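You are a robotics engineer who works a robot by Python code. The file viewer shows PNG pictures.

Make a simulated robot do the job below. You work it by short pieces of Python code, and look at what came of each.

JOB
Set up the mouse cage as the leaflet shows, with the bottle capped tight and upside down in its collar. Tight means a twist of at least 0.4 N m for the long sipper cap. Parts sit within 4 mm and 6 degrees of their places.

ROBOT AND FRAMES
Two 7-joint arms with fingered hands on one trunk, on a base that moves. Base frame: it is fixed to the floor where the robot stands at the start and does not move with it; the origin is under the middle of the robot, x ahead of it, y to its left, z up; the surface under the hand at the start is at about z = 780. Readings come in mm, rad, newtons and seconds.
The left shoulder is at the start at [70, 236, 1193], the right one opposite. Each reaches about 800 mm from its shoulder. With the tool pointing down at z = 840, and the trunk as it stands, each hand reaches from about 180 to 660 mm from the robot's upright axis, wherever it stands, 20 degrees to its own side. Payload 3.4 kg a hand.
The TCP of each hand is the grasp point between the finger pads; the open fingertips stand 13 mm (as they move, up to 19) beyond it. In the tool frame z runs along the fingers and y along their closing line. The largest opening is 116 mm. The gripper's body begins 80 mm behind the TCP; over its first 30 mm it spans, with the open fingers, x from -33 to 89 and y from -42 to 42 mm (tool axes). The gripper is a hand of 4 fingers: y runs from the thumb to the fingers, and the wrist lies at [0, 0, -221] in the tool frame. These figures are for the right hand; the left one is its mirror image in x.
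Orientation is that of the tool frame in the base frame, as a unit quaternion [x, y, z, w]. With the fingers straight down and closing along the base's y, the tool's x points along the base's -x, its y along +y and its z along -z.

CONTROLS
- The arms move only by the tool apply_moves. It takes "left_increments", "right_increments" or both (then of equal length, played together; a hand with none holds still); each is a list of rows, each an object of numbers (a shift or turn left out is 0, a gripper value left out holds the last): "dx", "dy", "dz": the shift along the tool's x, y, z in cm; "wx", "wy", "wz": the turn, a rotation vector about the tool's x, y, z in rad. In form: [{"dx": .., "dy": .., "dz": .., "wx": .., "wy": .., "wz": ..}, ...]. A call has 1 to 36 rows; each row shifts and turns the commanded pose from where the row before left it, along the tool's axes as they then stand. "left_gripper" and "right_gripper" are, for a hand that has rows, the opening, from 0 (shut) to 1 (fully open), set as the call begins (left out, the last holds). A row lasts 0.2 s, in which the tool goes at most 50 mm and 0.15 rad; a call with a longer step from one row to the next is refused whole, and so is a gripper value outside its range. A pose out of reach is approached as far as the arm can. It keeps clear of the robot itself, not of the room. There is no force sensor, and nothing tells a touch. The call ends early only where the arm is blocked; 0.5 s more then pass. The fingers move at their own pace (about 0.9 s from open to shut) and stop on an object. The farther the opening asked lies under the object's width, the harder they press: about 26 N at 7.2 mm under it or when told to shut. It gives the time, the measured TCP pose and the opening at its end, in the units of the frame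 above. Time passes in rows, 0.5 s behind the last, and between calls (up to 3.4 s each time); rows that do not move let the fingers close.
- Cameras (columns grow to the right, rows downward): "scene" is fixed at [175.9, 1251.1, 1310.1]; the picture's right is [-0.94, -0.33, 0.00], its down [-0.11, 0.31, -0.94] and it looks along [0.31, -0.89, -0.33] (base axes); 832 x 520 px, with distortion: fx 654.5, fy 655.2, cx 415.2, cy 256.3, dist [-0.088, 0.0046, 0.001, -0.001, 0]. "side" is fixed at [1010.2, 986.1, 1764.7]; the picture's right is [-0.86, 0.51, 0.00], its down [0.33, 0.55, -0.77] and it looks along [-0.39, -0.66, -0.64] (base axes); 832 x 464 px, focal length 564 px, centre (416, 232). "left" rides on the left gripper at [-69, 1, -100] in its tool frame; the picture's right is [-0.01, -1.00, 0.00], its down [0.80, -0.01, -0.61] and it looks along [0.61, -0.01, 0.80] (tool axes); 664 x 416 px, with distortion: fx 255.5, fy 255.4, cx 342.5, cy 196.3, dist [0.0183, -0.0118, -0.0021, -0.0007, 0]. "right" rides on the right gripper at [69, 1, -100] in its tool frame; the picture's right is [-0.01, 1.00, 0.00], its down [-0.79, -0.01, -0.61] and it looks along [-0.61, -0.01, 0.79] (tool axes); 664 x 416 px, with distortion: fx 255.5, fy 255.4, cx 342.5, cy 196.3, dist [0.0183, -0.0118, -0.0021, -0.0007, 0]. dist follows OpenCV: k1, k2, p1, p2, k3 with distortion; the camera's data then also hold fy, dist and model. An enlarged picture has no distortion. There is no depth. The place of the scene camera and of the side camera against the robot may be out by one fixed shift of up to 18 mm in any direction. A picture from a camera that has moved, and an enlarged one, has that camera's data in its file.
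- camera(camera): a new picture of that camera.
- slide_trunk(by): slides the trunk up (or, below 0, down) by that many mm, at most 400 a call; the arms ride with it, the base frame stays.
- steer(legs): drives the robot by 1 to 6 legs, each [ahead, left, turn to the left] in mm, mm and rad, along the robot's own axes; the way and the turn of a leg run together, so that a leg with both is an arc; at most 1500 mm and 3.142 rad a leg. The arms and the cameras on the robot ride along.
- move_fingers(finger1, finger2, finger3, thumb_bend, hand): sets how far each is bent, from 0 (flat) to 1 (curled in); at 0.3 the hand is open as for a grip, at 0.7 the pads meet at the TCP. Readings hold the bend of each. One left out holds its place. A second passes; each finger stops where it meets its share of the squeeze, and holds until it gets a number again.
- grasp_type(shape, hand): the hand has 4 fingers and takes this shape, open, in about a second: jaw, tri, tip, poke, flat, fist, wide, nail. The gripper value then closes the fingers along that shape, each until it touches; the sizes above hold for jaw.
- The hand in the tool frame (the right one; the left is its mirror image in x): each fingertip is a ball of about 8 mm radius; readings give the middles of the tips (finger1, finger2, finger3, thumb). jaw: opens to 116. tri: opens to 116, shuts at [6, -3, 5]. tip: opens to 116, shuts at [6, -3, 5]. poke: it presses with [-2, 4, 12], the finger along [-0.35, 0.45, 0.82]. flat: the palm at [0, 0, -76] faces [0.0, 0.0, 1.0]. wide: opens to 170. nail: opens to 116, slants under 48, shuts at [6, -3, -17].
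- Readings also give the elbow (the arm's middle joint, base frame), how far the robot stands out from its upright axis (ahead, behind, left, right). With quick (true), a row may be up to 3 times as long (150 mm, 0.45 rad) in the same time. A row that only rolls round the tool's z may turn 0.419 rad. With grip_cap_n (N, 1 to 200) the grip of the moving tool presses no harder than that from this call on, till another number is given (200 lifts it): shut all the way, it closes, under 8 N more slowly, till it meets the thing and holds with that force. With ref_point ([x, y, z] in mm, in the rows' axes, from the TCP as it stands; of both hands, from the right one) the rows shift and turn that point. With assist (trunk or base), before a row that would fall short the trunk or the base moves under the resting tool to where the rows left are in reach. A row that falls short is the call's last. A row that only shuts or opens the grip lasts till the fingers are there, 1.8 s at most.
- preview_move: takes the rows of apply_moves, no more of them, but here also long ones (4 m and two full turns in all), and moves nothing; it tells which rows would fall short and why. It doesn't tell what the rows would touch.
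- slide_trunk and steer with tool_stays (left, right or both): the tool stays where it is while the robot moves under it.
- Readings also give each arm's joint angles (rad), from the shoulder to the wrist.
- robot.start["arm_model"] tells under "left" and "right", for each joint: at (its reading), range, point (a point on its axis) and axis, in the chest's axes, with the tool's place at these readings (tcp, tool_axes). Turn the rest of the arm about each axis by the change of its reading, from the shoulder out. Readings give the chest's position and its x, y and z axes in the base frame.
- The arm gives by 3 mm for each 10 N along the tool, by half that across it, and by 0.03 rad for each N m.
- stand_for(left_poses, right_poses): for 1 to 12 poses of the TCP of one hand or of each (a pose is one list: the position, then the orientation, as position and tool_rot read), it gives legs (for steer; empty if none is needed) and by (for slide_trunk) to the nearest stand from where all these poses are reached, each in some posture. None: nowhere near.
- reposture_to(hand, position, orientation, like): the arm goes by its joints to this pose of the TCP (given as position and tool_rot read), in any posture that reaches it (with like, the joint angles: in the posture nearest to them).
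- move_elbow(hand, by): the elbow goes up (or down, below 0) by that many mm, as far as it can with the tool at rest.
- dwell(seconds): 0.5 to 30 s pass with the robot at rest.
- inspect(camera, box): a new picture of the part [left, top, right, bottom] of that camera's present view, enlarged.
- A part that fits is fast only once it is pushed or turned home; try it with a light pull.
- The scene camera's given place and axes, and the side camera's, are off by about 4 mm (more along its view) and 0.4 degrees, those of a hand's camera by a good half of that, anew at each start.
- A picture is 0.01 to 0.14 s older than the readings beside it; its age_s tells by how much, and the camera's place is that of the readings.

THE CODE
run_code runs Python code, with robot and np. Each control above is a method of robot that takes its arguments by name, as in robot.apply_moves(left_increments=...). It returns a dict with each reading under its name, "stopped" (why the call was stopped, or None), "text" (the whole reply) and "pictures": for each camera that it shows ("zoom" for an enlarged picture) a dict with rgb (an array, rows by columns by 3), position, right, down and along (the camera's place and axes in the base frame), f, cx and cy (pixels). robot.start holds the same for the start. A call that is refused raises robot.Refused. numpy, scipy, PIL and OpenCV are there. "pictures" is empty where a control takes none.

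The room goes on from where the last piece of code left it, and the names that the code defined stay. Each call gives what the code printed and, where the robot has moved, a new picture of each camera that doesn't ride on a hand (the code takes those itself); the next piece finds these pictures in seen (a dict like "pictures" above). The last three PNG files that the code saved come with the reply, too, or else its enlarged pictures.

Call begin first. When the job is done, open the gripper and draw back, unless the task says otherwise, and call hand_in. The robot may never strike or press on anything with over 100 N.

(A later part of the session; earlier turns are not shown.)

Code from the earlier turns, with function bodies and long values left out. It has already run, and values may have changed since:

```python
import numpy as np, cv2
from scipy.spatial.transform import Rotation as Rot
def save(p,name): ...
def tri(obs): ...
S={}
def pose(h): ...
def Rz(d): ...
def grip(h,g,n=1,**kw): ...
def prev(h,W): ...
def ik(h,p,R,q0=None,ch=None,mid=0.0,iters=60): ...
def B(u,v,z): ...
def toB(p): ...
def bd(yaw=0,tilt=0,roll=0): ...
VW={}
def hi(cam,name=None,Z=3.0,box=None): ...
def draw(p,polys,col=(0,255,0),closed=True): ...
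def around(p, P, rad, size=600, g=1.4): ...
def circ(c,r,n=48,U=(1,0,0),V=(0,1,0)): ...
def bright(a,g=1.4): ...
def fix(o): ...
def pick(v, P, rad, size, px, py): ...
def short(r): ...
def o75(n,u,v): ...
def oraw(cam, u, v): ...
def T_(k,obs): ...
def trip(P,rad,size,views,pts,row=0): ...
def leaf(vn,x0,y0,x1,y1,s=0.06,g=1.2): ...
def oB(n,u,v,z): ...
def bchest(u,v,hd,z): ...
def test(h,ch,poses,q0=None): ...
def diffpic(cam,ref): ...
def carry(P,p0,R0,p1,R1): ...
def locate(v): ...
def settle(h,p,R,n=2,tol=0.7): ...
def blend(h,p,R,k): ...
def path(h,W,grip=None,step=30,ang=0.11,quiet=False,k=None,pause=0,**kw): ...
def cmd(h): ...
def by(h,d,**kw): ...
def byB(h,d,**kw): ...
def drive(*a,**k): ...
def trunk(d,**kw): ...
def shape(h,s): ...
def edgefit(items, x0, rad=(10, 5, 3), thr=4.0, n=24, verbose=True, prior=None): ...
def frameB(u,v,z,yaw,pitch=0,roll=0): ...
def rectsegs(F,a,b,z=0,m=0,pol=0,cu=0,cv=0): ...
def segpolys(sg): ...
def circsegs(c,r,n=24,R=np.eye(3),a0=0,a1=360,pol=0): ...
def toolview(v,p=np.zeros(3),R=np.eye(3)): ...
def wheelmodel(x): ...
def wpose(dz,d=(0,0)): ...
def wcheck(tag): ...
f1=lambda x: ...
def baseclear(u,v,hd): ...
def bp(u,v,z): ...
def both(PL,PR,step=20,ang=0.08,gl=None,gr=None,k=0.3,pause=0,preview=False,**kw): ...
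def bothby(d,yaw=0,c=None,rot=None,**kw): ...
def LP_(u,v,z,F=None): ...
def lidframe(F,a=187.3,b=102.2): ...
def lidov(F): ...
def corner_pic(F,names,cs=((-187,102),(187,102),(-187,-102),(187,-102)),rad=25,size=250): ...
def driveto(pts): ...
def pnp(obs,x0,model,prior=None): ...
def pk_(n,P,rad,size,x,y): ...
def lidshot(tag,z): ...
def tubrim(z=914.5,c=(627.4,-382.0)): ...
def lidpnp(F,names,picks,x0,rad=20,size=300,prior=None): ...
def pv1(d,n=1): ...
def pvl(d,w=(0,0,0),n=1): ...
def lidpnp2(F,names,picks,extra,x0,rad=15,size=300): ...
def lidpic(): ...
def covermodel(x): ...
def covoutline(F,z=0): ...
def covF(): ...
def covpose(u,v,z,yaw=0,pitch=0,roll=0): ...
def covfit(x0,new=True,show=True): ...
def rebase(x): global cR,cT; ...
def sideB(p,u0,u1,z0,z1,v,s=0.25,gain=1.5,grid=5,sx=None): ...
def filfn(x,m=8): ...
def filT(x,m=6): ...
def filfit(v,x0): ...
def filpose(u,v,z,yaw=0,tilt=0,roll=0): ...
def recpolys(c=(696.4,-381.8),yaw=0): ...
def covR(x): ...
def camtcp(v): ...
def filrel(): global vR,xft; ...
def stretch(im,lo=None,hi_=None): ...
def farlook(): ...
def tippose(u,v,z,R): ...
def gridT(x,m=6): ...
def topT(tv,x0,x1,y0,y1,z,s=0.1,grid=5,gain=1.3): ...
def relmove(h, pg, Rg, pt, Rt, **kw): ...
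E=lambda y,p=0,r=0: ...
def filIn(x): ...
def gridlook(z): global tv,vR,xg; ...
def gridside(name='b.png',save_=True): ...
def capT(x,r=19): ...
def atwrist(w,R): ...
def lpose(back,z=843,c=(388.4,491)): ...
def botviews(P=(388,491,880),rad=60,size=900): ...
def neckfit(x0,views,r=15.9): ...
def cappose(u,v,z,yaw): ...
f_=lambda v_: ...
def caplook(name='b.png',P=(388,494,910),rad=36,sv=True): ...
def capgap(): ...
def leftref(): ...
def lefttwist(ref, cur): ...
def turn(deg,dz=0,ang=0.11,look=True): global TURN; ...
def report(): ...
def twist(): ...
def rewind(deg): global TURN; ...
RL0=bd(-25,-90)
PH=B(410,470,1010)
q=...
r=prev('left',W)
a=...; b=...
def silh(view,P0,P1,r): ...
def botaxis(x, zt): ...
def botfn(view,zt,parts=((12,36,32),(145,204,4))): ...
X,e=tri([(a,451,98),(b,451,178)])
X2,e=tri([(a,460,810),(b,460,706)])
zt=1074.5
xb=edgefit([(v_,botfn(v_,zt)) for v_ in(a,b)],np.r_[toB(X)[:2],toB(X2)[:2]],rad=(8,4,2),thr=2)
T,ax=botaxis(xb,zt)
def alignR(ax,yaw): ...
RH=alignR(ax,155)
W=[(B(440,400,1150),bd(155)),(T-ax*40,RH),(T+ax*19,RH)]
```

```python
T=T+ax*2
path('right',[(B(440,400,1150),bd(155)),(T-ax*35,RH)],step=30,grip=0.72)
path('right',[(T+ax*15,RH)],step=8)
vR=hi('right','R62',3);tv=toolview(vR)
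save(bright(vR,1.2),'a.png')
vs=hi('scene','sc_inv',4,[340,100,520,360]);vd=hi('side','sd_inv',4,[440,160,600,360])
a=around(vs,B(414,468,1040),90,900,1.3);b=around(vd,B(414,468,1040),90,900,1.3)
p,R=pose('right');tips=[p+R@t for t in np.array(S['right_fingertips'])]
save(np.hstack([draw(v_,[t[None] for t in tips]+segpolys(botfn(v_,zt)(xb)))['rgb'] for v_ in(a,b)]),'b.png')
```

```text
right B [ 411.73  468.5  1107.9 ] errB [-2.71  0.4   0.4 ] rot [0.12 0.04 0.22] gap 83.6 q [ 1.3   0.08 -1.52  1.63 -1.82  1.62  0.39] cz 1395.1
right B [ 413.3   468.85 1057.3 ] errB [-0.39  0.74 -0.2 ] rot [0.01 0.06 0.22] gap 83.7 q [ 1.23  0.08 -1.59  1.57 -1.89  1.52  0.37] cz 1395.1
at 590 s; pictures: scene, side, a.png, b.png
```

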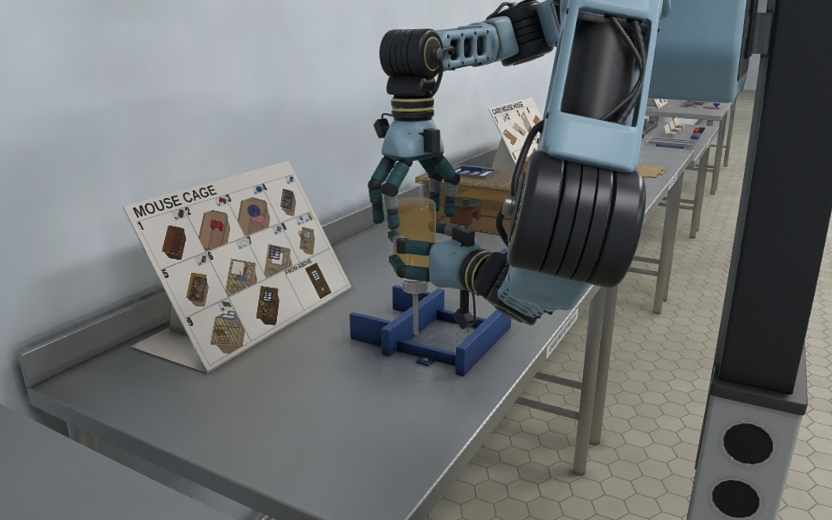

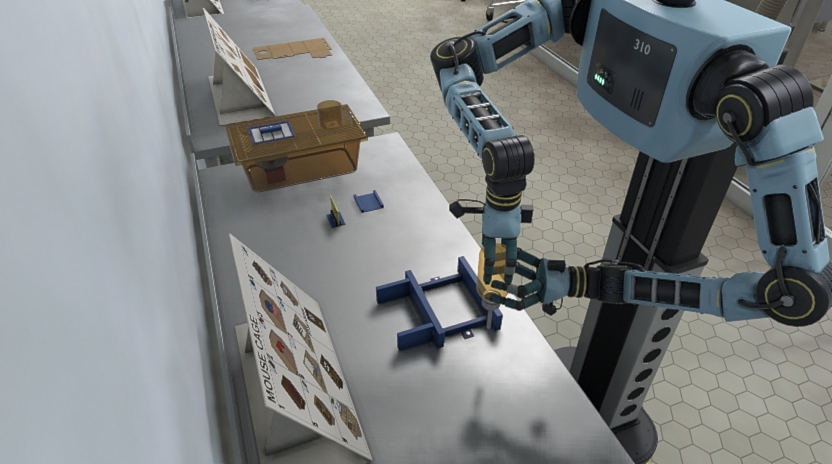

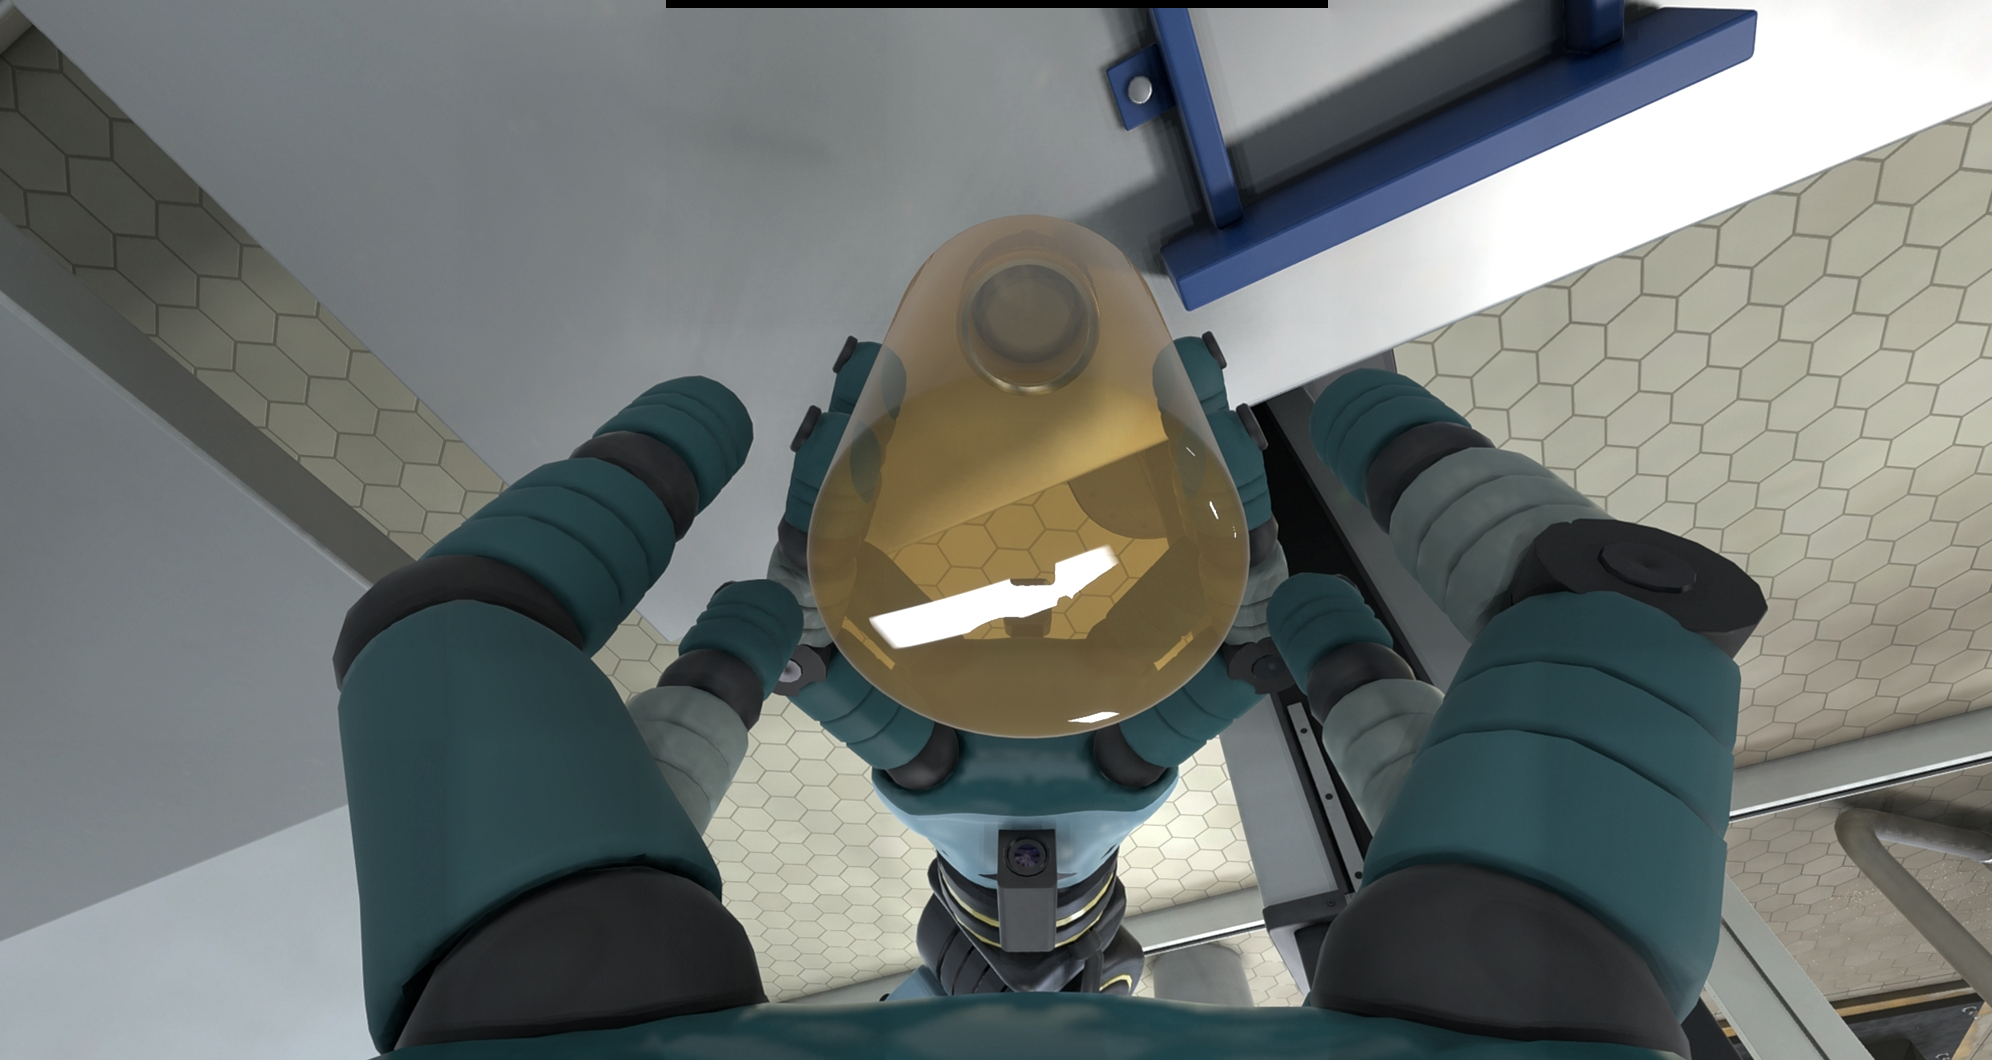

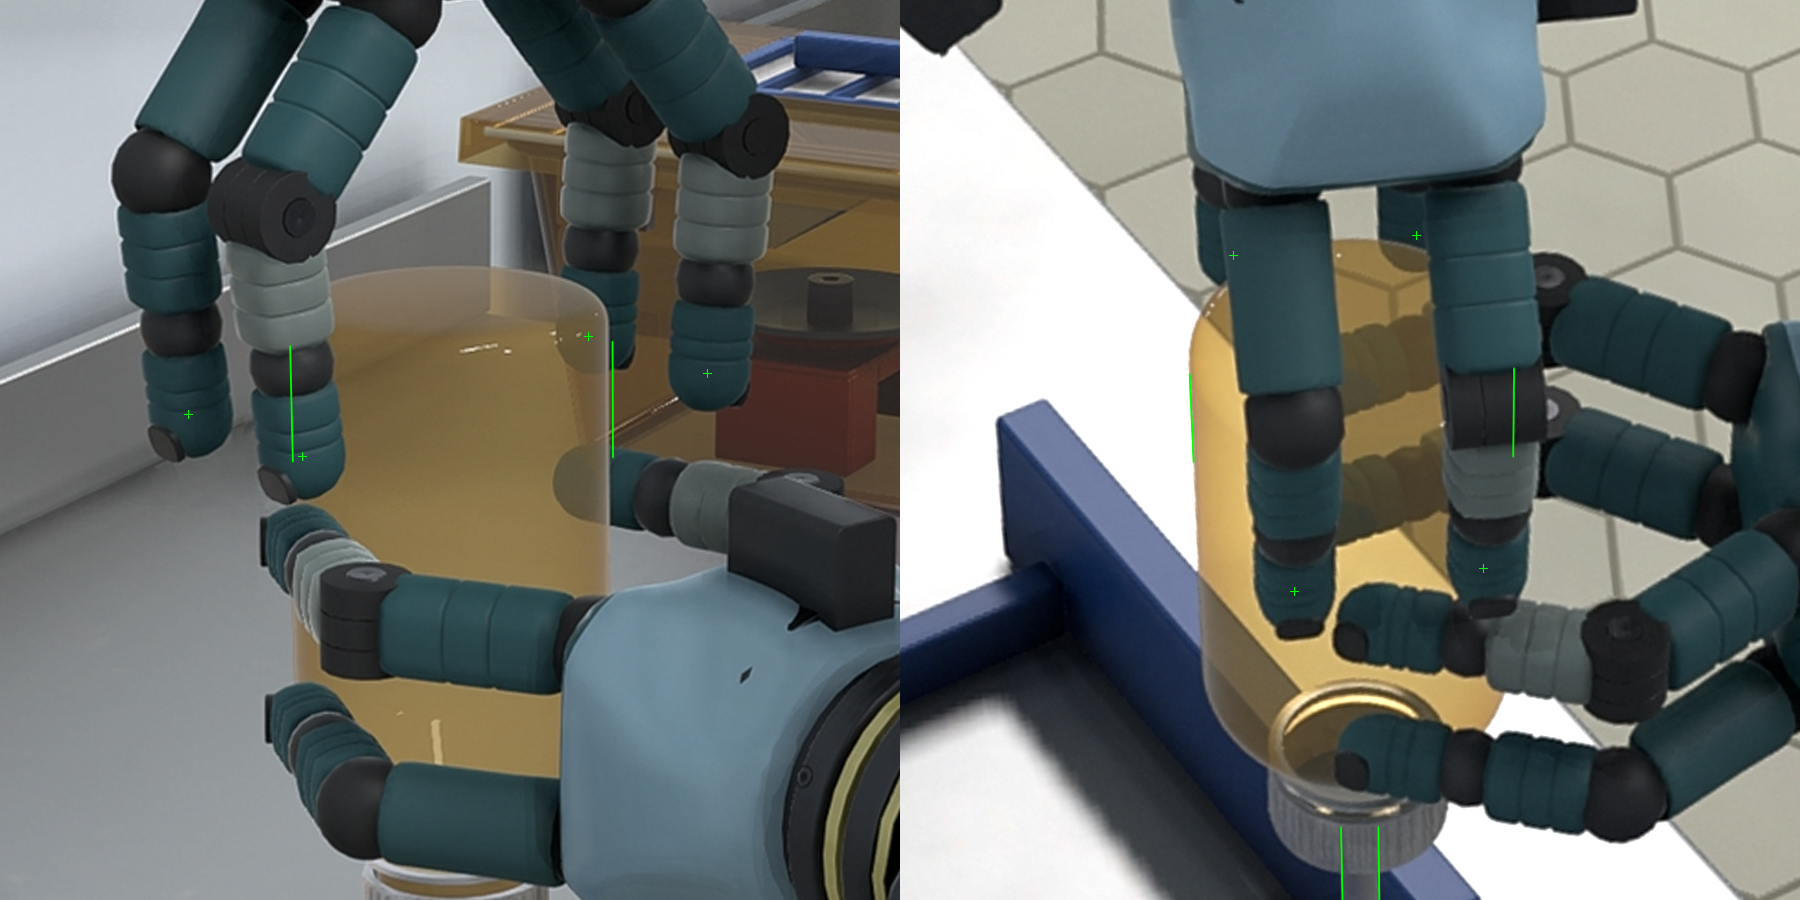

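```python
import inspect as _i
for h in ('left','right'):
    p,R=pose(h); print(h,toB(p).round(1)); print(np.round(R,3))
print(S.keys())
v=hi('right','R_chk',1,None) if False else None
```

```text
left [ 410.7  471.4 1010.1]
[[ 0.   -0.56  0.83]
 [ 0.   -0.83 -0.56]
 [ 1.    0.   -0.  ]]
right [ 413.3  468.8 1057.3]
[[ 0.83 -0.56 -0.02]
 [-0.56 -0.83  0.  ]
 [-0.01  0.01 -1.  ]]
dict_keys(['stopped', 'text', 'time', 'left_position', 'left_tool_rot', 'left_finger_gap', 'left_shape', 'left_bend', 'left_fingertips', 'left_joint angles', 'left_elbow', 'right_position', 'right_tool_rot', 'right_finger_gap', 'right_shape', 'right_bend', 'right_fingertips', 'right_joint angles', 'right_elbow', 'trunk travel left (down, up)', 'robot x, y, heading', 'stands out', 'chest position', 'chest axes', 'arm_model', "left joints allow a turn about the tool's z of", "right joints allow a turn about the tool's z of", 'right hand out of reach, approached as far as the arm can', 'bad', 'left hand out of reach, approached as far as the arm can'])
at 590 s; pictures: none, as the robot has not moved
```

```python
print(S['right_finger_gap'],S['left_finger_gap'])
r=grip('right',0.0,3,grip_cap_n=7)
print(S['right_finger_gap'],S['right_bend'],S['right_fingertips'])
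print(S['left_finger_gap'])
for h in ('left','right'):
    p,R=pose(h); print(h,toB(p).round(1))
```

```text
83.7 54.2
right p [ 481.9  398.1 1057. ] ypr [146.17  -0.88   0.27] gap 48.7 q [ 1.23  0.08 -1.59  1.57 -1.9   1.52  0.37] bend [0.54, 0.55, 0.54, 0.52] chestz 1395.1
48.7 [0.54, 0.55, 0.54, 0.52] [[19.0, 32.2, 4.9], [-19.3, 29.8, 4.9], [-18.4, -31.9, 4.7], [19.1, -32.9, 3.8]]
54.2
left [ 410.7  471.4 1010.2]
right [ 413.3  468.9 1057. ]
at 592 s; pictures: scene, side
```

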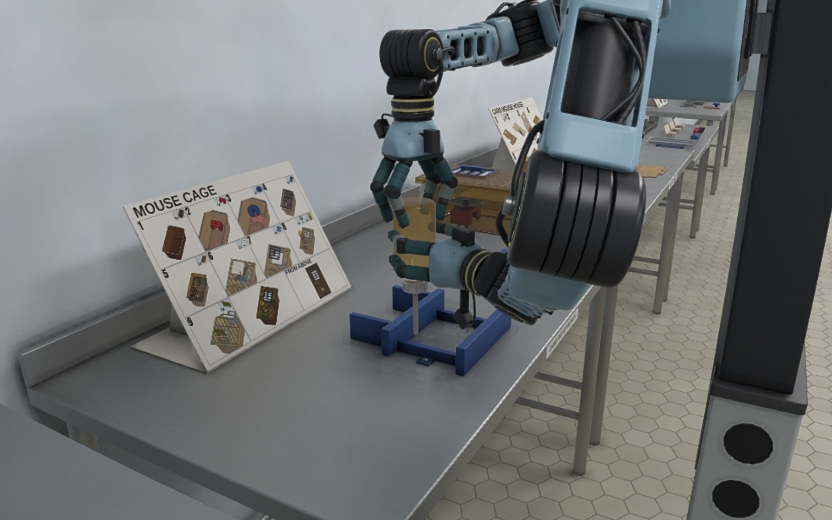

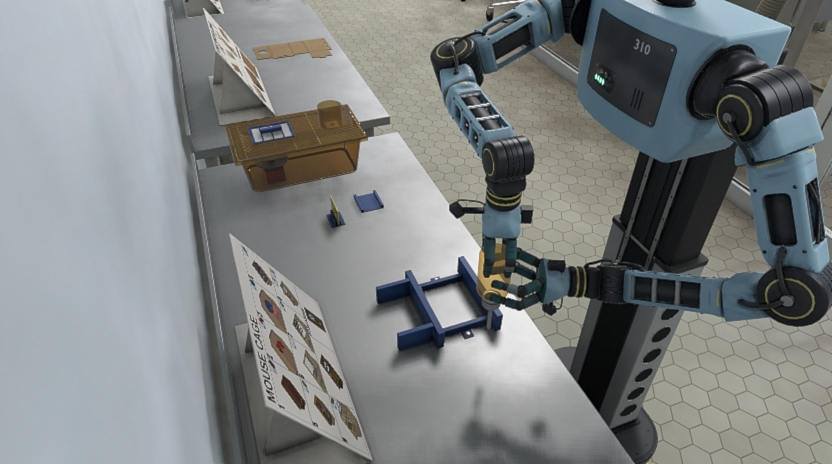

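```python
r=grip('right',0.0,3,grip_cap_n=22)
print(S['right_finger_gap'],S['right_bend'],S['right_fingertips'])
hi('left','L_h1',2.0); 
r=grip('left',0.8,4)
print(S['left_finger_gap'],S['left_fingertips'])
print(S['right_finger_gap'],S['right_bend'],S['right_fingertips'])
for h in ('left','right'):
    p,R=pose(h); print(h,toB(p).round(1))
hi('left','L_h2',2.0)
```

```text
right p [ 481.9  398.1 1056.8] ypr [146.17  -0.95   0.41] gap 46.5 q [ 1.23  0.08 -1.59  1.57 -1.89  1.52  0.37] bend [0.54, 0.55, 0.54, 0.53] chestz 1395.1
46.5 [0.54, 0.55, 0.54, 0.53] [[18.4, 31.1, 5.4], [-19.0, 28.9, 5.1], [-18.5, -30.1, 3.7], [19.2, -31.0, 3.8]]
left p [ 478.2  400.2 1010.9] ypr [-106.99   89.92  106.99] gap 92.2 q [-0.13  0.72 -1.1   1.8  -1.87 -0.81  0.68] bend [0.38, 0.38, 0.38, 0.38] chestz 1395.1
92.2 [[-18.5, 55.0, 4.8], [18.8, 54.3, 5.8], [19.0, -53.9, 5.5], [-17.8, -55.5, 4.2]]
46.5 [0.54, 0.55, 0.54, 0.53] [[18.4, 31.1, 5.4], [-19.0, 28.9, 5.1], [-18.5, -30.1, 3.7], [19.2, -31.0, 3.8]]
left [ 409.3  470.4 1010.9]
right [ 413.3  468.8 1056.9]
at 596 s; pictures: scene, side, 3030_zoom.png, 3031_zoom.png, 3032_zoom.png
```

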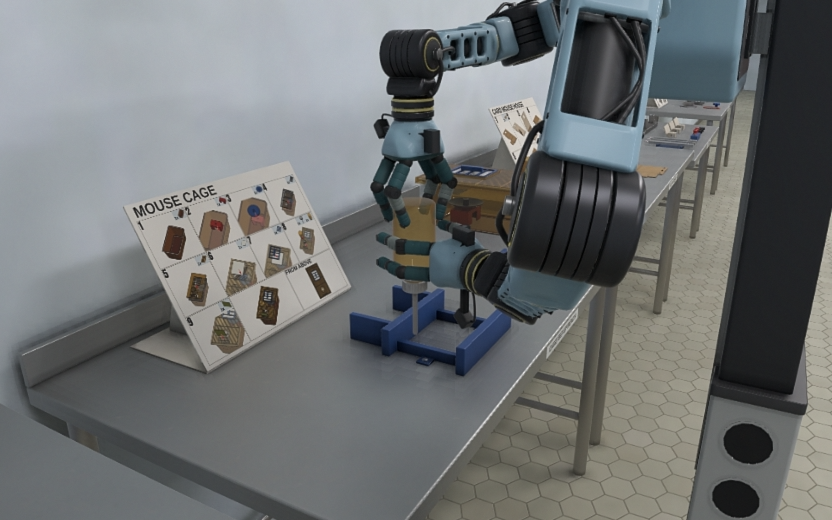

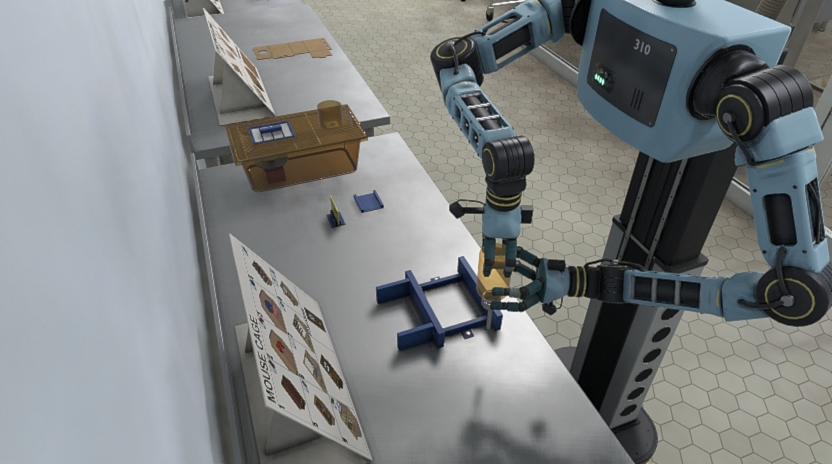

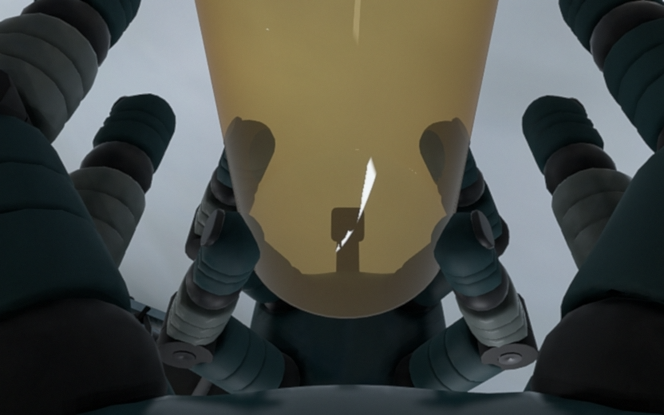

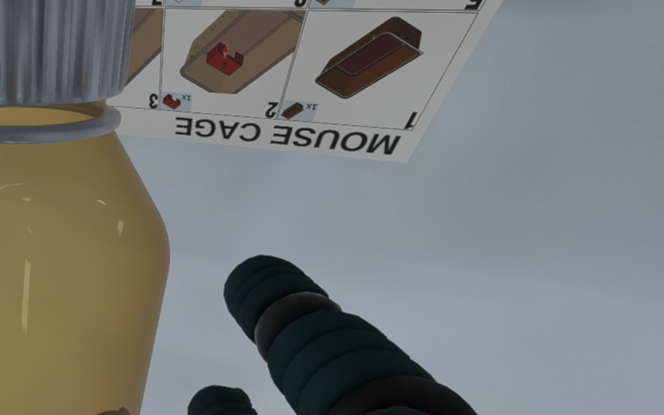

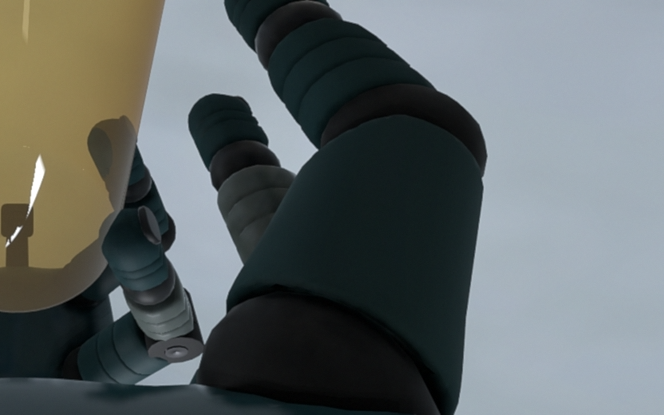

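```python
p,R=cmd('left')
W=[(p-R[:,2]*90,R)]
print(prev('left',W))
r=path('left',W,step=25,k=0)
print(S['bad'])
print(S['right_finger_gap'],S['right_fingertips'])
```

```text
every row is in reach
left fingertips at the last pose, as now bent (base frame): [[379.0, 402.0, 990.0], [379.0, 403.0, 1028.0], [440.0, 492.0, 1028.0], [440.0, 493.0, 991.0]]
{'stopped': None, 'text': 'every row is in reach\nleft fingertips at the last pose, as now bent (base frame): [[379.0, 402.0, 990.0], [379.0, 403.0, 1028.0], [440.0, 492.0, 1028.0], [440.0, 493.0, 991.0]]', 'every row is in reach': '', 'left fingertips at the last pose, as now bent (base frame)': [[379.0, 402.0, 990.0], [379.0, 403.0, 1028.0], [440.0, 492.0, 1028.0], [440.0, 493.0, 991.0]], 'pictures': {}}
left B [ 328.62  509.03 1009.  ] errB [-0.02  0.76 -1.45] rot [-0.06  0.17 -0.03] gap 92.2 q [-0.29  0.88 -1.17  1.88 -1.99 -1.01  0.73] cz 1397.0
False
46.5 [[18.4, 31.1, 5.4], [-19.0, 28.9, 5.1], [-18.5, -30.1, 3.7], [19.2, -31.0, 3.8]]
at 597 s; pictures: scene, side
```

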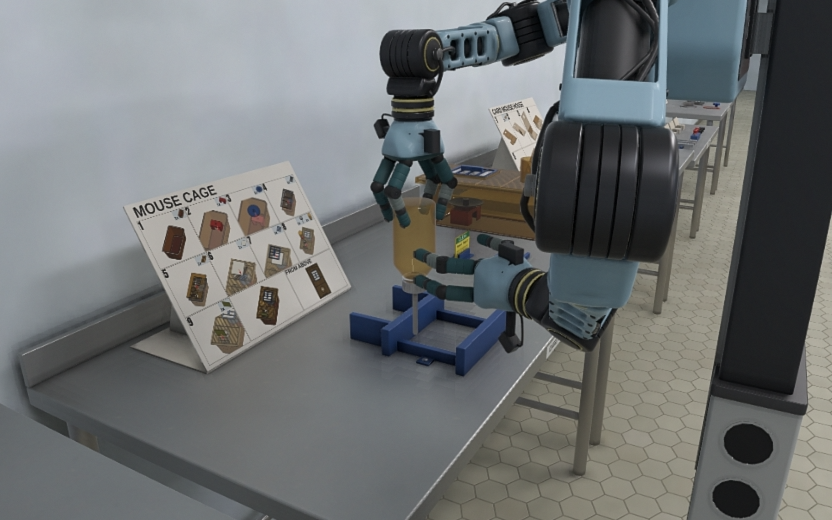

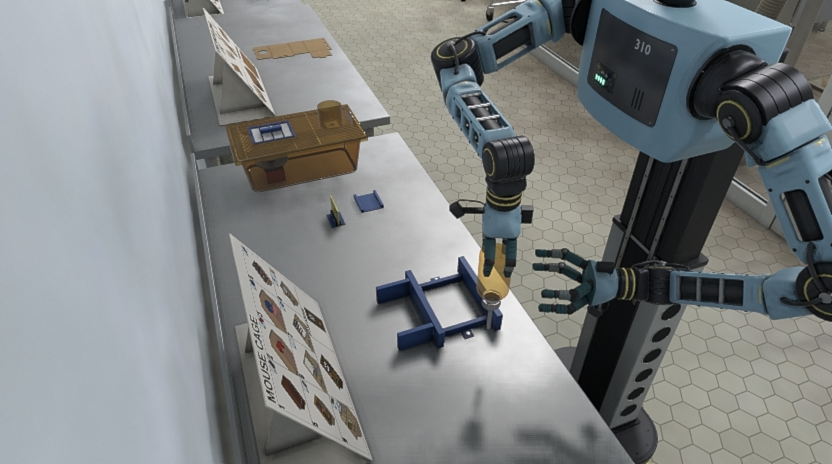

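```python
import glob,os
print([k for k in VW.keys()][-15:])
vs=hi('scene','Sb1',4.0,[360,170,470,350])
vd=hi('side','Db1',4.0,[440,220,540,345])
vl=hi('left','Lb1',2.0)
print(vs.keys())
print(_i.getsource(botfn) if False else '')
save(bright(vs['rgb']),'a.png') if False else None
```

```text
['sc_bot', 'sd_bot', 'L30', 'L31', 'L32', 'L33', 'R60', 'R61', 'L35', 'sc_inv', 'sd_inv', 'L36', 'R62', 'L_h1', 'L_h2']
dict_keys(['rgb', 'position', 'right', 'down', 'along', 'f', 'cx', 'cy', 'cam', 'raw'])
at 597 s; pictures: 3047_zoom.png, 3048_zoom.png, 3049_zoom.png
```

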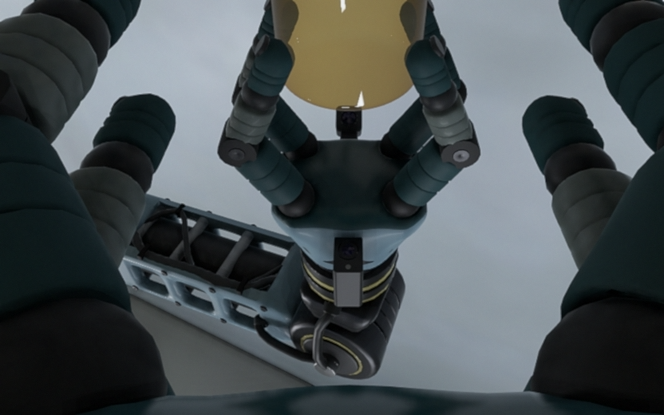

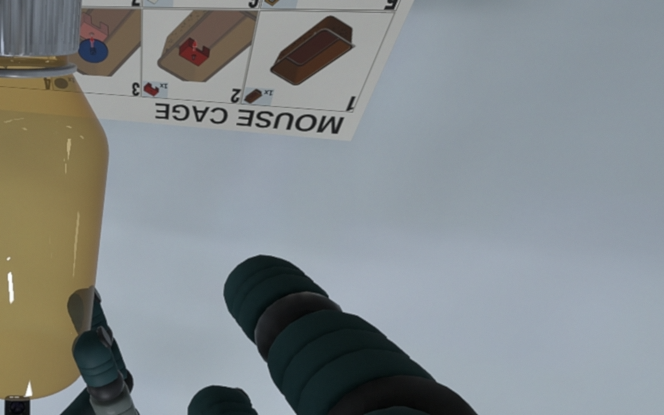

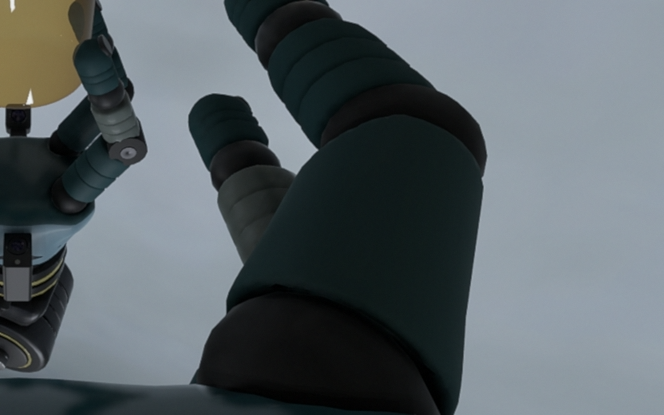

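```python
import dis
from PIL import Image
import cv2
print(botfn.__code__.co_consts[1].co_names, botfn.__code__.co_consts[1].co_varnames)
print(botaxis([413.9,468.1,410.6,468.2],1072.5))
x0=np.array([413.9,468.1,410.6,468.2]); zt=1072.5
parts=((40,85,32),(150,204,4))
items=[(v,botfn(v,zt,parts)) for v in (vs,vd)]+[(vl,botfn(vl,zt,((40,85,32),)))]
ims=[]
for v,fn in items:
    d=draw(v,segpolys(fn(x0)),closed=False)
    im=d['rgb'] if isinstance(d,dict) else d
    s=720/im.shape[0]
    ims.append(cv2.resize(im,None,fx=s,fy=s))
print([i.shape for i in ims])
out=np.hstack([i[:720] for i in ims])[:, :1990]
Image.fromarray(out).save('a.png')
```

```text
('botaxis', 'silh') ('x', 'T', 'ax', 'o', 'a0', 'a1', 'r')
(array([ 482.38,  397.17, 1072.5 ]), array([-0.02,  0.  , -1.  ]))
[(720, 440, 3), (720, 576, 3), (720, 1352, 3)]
at 597 s; pictures: a.png
```

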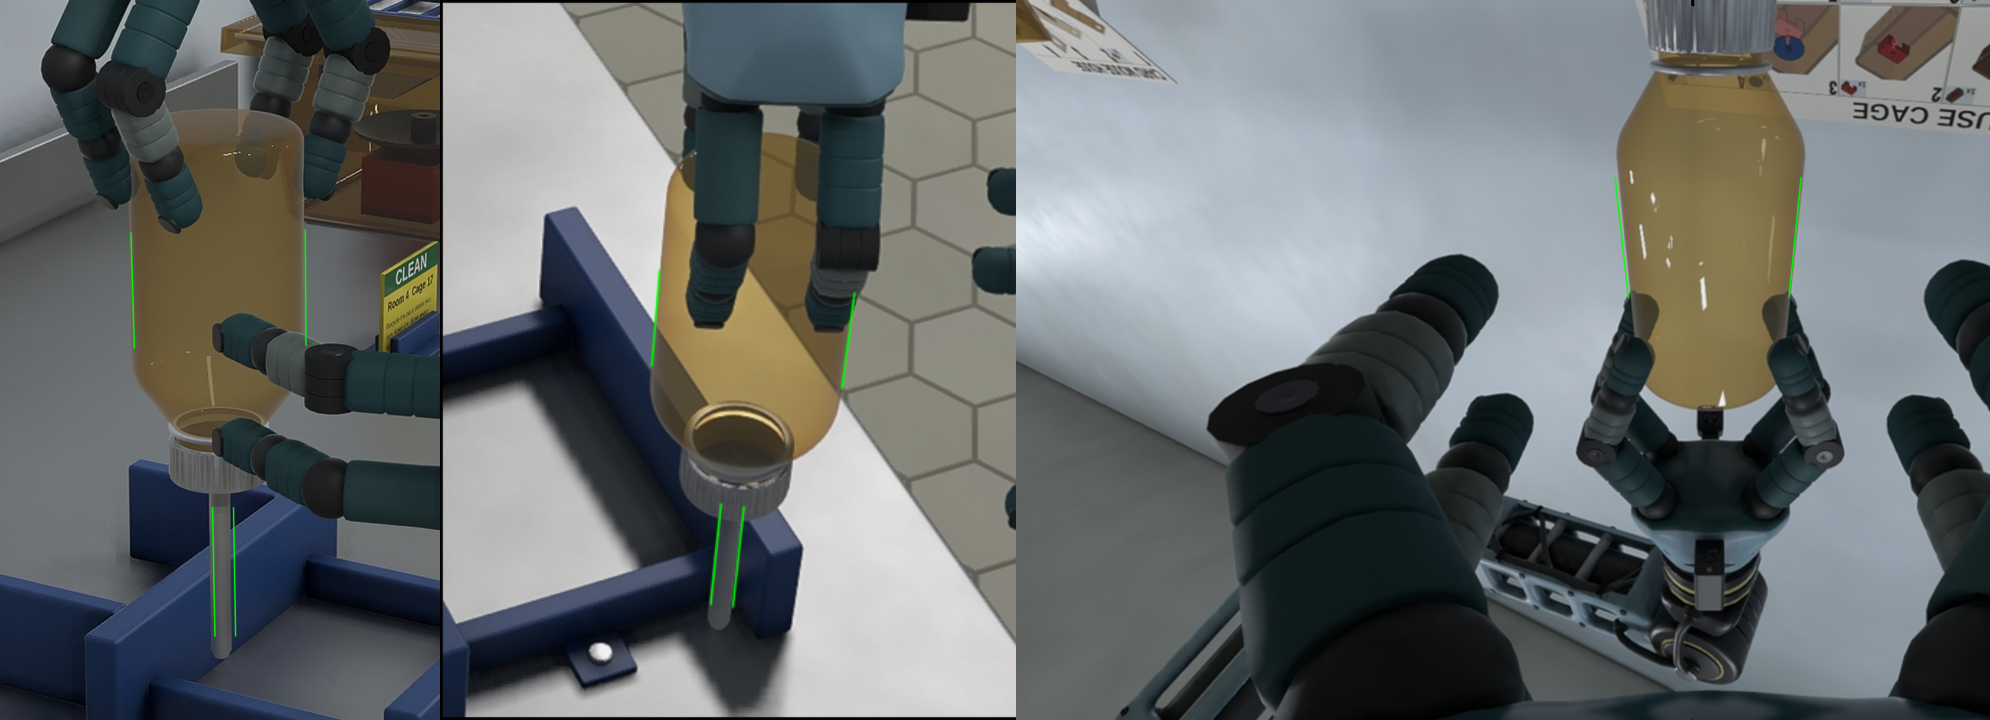

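```python
x=edgefit(items,x0,rad=(12,6,4)); print(x)
print([(j['range'],round(j['at'],2)) for j in robot.start['arm_model']['right']['joints']] if 'joints' in robot.start['arm_model']['right'] else robot.start['arm_model']['right'])
print(S['trunk travel left (down, up)'],S['chest position'],S['right_elbow'],S['left_elbow'])
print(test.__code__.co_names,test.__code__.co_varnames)
for st in [(177,-20,0),(130,-60,0),(130,-120,0),(100,-200,0),(100,-280,0),(150,-150,0)]:
    print(st,baseclear(*st))
for yaw in (155,110,90,60,30,0):
    ch=bchest(130,-120,0,1425)
    print(yaw,test('right',ch,[(B(516.3,-382.3,z),bd(yaw)) for z in (1200,1120,1042)]))
```

```text
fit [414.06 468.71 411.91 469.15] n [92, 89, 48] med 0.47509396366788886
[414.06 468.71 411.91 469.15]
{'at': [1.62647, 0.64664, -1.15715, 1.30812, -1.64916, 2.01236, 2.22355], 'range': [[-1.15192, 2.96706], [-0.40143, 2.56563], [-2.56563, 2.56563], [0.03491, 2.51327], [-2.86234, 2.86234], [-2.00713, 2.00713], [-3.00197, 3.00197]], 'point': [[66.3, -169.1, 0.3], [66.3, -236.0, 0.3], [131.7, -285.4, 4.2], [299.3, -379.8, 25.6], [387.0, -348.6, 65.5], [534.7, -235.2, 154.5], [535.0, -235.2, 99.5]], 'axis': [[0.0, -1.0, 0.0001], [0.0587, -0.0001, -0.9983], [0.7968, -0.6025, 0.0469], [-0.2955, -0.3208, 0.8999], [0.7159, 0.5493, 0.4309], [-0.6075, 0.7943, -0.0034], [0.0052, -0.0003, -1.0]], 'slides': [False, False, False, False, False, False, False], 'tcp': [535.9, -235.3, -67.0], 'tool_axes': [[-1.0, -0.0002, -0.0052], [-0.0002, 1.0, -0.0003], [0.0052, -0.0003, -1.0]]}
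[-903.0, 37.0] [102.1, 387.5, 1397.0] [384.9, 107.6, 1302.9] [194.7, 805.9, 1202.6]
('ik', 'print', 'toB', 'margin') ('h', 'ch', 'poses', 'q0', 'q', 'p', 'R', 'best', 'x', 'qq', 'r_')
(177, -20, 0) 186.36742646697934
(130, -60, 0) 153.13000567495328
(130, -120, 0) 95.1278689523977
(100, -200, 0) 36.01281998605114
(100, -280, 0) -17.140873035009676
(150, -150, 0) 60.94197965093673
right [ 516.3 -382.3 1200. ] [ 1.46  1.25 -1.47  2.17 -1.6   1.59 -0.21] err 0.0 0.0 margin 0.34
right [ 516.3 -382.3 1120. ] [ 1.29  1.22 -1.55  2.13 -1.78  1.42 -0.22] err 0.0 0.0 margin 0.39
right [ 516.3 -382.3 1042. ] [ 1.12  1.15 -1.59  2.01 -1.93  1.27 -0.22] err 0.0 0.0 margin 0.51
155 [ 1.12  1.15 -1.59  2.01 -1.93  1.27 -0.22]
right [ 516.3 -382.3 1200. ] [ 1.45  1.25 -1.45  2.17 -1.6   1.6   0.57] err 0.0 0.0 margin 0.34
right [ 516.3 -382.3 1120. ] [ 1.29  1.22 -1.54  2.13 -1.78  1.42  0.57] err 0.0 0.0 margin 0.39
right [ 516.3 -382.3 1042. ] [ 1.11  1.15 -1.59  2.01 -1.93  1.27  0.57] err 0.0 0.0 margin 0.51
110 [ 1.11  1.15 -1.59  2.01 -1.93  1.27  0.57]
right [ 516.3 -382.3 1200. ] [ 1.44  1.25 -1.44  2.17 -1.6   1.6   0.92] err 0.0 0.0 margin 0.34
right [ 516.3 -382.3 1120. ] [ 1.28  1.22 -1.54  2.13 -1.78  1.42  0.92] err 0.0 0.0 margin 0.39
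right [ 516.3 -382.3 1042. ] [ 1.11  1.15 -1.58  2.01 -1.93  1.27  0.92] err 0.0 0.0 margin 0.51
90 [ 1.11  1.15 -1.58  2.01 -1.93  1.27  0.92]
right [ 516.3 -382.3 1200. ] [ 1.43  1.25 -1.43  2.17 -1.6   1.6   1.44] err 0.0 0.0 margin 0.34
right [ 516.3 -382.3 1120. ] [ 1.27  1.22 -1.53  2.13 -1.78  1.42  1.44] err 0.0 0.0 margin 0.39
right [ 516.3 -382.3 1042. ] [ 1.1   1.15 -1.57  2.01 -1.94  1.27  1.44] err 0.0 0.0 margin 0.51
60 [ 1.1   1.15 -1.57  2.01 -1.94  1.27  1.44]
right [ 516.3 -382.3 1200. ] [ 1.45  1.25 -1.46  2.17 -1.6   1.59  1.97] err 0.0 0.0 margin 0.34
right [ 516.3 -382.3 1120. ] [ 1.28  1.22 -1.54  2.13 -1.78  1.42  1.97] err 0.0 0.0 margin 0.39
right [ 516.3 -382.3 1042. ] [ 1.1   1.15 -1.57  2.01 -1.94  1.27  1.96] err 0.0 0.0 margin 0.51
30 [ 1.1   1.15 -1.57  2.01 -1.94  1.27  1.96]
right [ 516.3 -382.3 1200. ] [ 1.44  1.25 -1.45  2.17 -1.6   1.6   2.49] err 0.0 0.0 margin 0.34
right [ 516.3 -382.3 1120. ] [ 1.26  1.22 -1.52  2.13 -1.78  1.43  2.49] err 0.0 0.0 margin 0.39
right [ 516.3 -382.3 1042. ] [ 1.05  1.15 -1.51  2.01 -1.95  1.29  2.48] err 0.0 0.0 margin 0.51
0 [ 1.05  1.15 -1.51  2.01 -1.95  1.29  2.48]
at 597 s; pictures: none, as the robot has not moved
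```

```python
pR,RR=cmd('right')
# bottle in right tool frame
T,ax=botaxis(x,zt); pm,Rm=pose('right')
bT=Rm.T@(T-pm); bax=Rm.T@ax; print('bottle in tool',bT,bax, bT+bax*211)
W=[(pR+[0,0,115],RR)]
print(prev('right',W)['text'][:200])
path('right',W,step=20,k=0)
if not S['bad']:
    pL,RLc=cmd('left')
    W=[(pL,RL0@Rz(a)) for a in (-135,-90,-45,0)]
    print(prev('left',W)['text'][:300])
```

```text
bottle in tool [  0.65  -0.1  -15.61] [ 0.01 -0.    1.  ] [  1.71  -0.57 195.38]
every row is in reach
right fingertips at the last pose, as now bent (base frame): [[480.0, 361.0, 1168.0], [450.0, 383.0, 1168.0], [483.0, 433.0, 1169.0], [515.0, 412.0, 1168.0]]
every row is in reach
right fingertips at the last pose, as now bent (base frame): [[480.0, 361.0, 1168.0], [450.0, 383.0, 1168.0], [483.0, 433.0, 1169.0], [515.0, 412.0, 1168.0]]
right B [ 413.22  469.34 1171.7 ] errB [-0.35  1.01 -0.74] rot [0.14 0.14 0.16] gap 46.6 q [ 1.4   0.08 -1.42  1.65 -1.71  1.72  0.41] cz 1397.0
every row is in reach
left fingertips at the last pose, as now bent (base frame): [[439.0, 493.0, 1030.0], [439.0, 492.0, 992.0], [378.0, 403.0, 991.0], [377.0, 402.0, 1028.0]]
every row is in reach
left fingertips at the last pose, as now bent (base frame): [[439.0, 493.0, 1030.0], [439.0, 492.0, 992.0], [378.0, 403.0, 991.0], [377.0, 402.0, 1028.0]]
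at 599 s; pictures: scene, side
```

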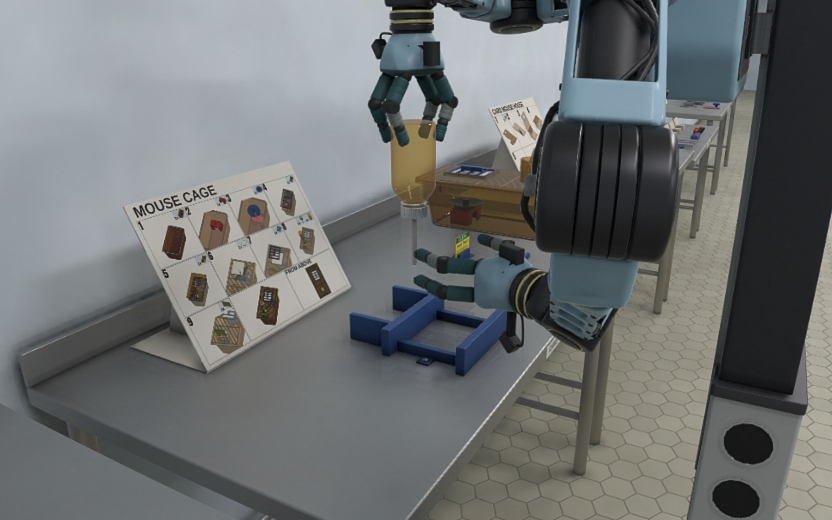

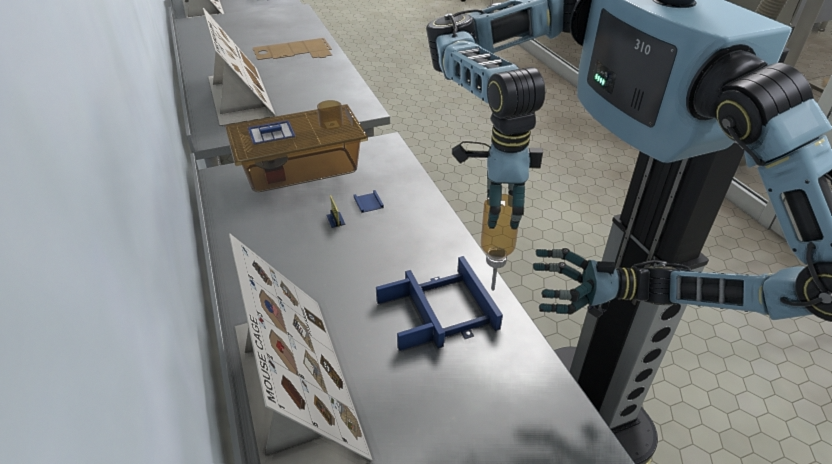

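```python
path('left',W,ang=0.11,k=0)
print(S['bad'])
trunk(28)
for h in ('left','right'):
    p,R=pose(h); print(h,toB(p).round(1))
print(S['chest position'],S['right_finger_gap'])
vl=hi('left','Lb2',2.0)
save(vl,'a.png')
```

```text
left B [ 328.71  509.14 1008.7 ] errB [ 0.06  0.88 -1.75] rot [-0.12  0.34 -0.16] gap 92.2 q [-0.65  0.69 -0.7   1.88 -2.37 -0.76 -2.19] cz 1395.6
False
chest [103.3, 386.4, 1422.1]
left [ 328.7  508.1 1037.6]
right [ 414.4  468.9 1199.3]
[103.3, 386.4, 1422.1] 46.5
at 607 s; pictures: scene, side, a.png
```

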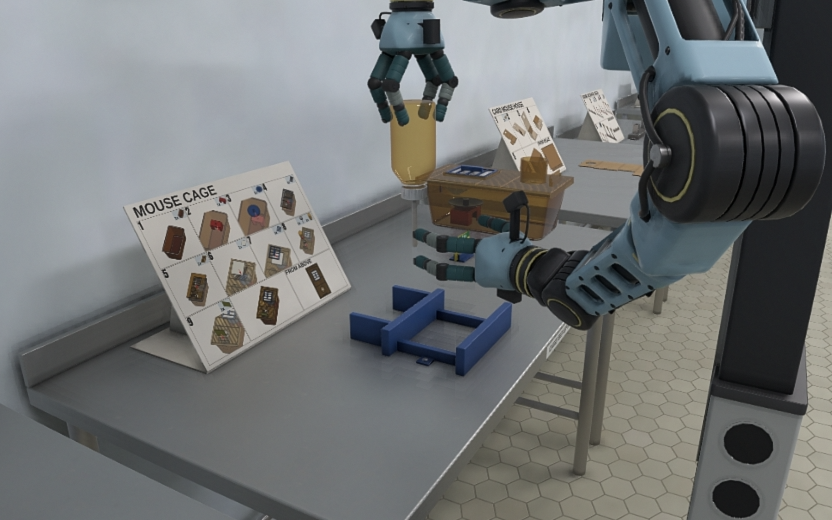

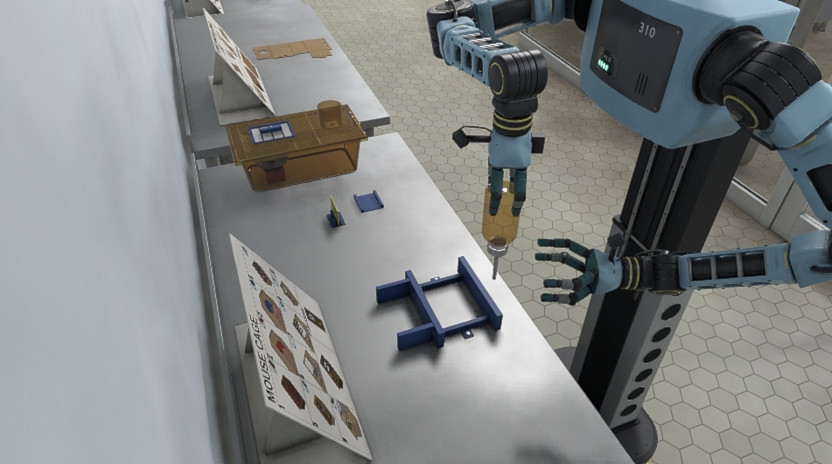

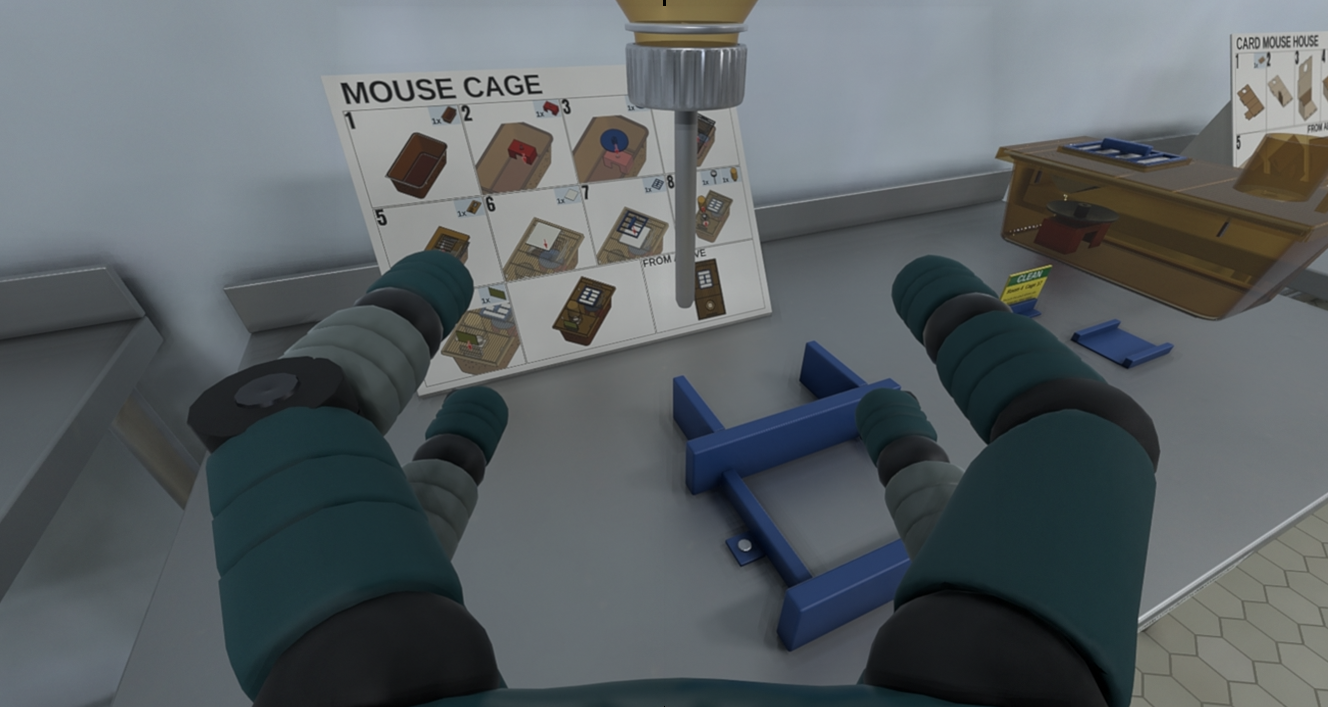

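```python
v1=hi('scene','Slf',6.0,[195,260,345,365])
v2=hi('left','Llf',6.0,[205,115,395,215])
a=bright(v1['rgb'],1.3); b=bright(v2['rgb'],1.4)
Image.fromarray(cv2.resize(a,None,fx=1.8,fy=1.8,interpolation=cv2.INTER_CUBIC)).save('a.png')
Image.fromarray(cv2.resize(b,None,fx=1.6,fy=1.6,interpolation=cv2.INTER_CUBIC)).save('b.png')
print(list(VW.keys()))
```

```text
['L1', 'L2', 'L3', 'scene', 'side', 'L4', 'L5', 'L6', 'L7', 'L8', 'L9', 'R1', 'R2', 'R3', 'R4', 'R5', 'R6', 'R7', 'R8', 'R9', 'scene2', 'side2', 'R10', 'R11', 'R12', 'sc', 'sd', 'R13', 'R14', 'L10', 'R15', 'R16', 'sc4', 'sc2', 'sc0.5', 'sc-1', 'sc-2', 'sc-3', 'sc-4', 'R17', 'R18', 'R19', 'R20', 'R21', 'R22', 'R23', 'R24', 'R25', 'sca', 'sda', 'scb', 'sdb', 'R26', 'scc', 'sdc', 'R27', 'scd', 'sdd', 'R28', 'L11', 'R29', 'L12', 'R30', 'sc3', 'L13', 'R31', 'La', 'Ra', 'R32', 'R33', 'R34', 'R35', 'R36', 'R37', 'sc_cov', 'leaf', 'L20', 'sc_fil', 'R40', 'R41', 'sc_fil2', 'R42', 'R43', 'sc_fil3', 'R44', 'sc_f4', 'Rtmp', 'L21', 'L22', 'R45', 'L23', 'sc_f5', 'L24', 'L25', 'R46', 'R47', 'sc_g', 'R48', 'R49', 'sc_g2', 'R50', 'R51', 'sc_cov2', 'R52', 'sc_h', 'R53', 'sc_cap', 'R54', 'R55', 'R56', 'sd_cap', 'R57', 'R58', 'sc_bot', 'sd_bot', 'L30', 'L31', 'L32', 'L33', 'R60', 'R61', 'L35', 'sc_inv', 'sd_inv', 'L36', 'R62', 'L_h1', 'L_h2', 'Sb1', 'Db1', 'Lb1', 'Lb2', 'Slf', 'Llf']
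at 607 s; pictures: a.png, b.png
```

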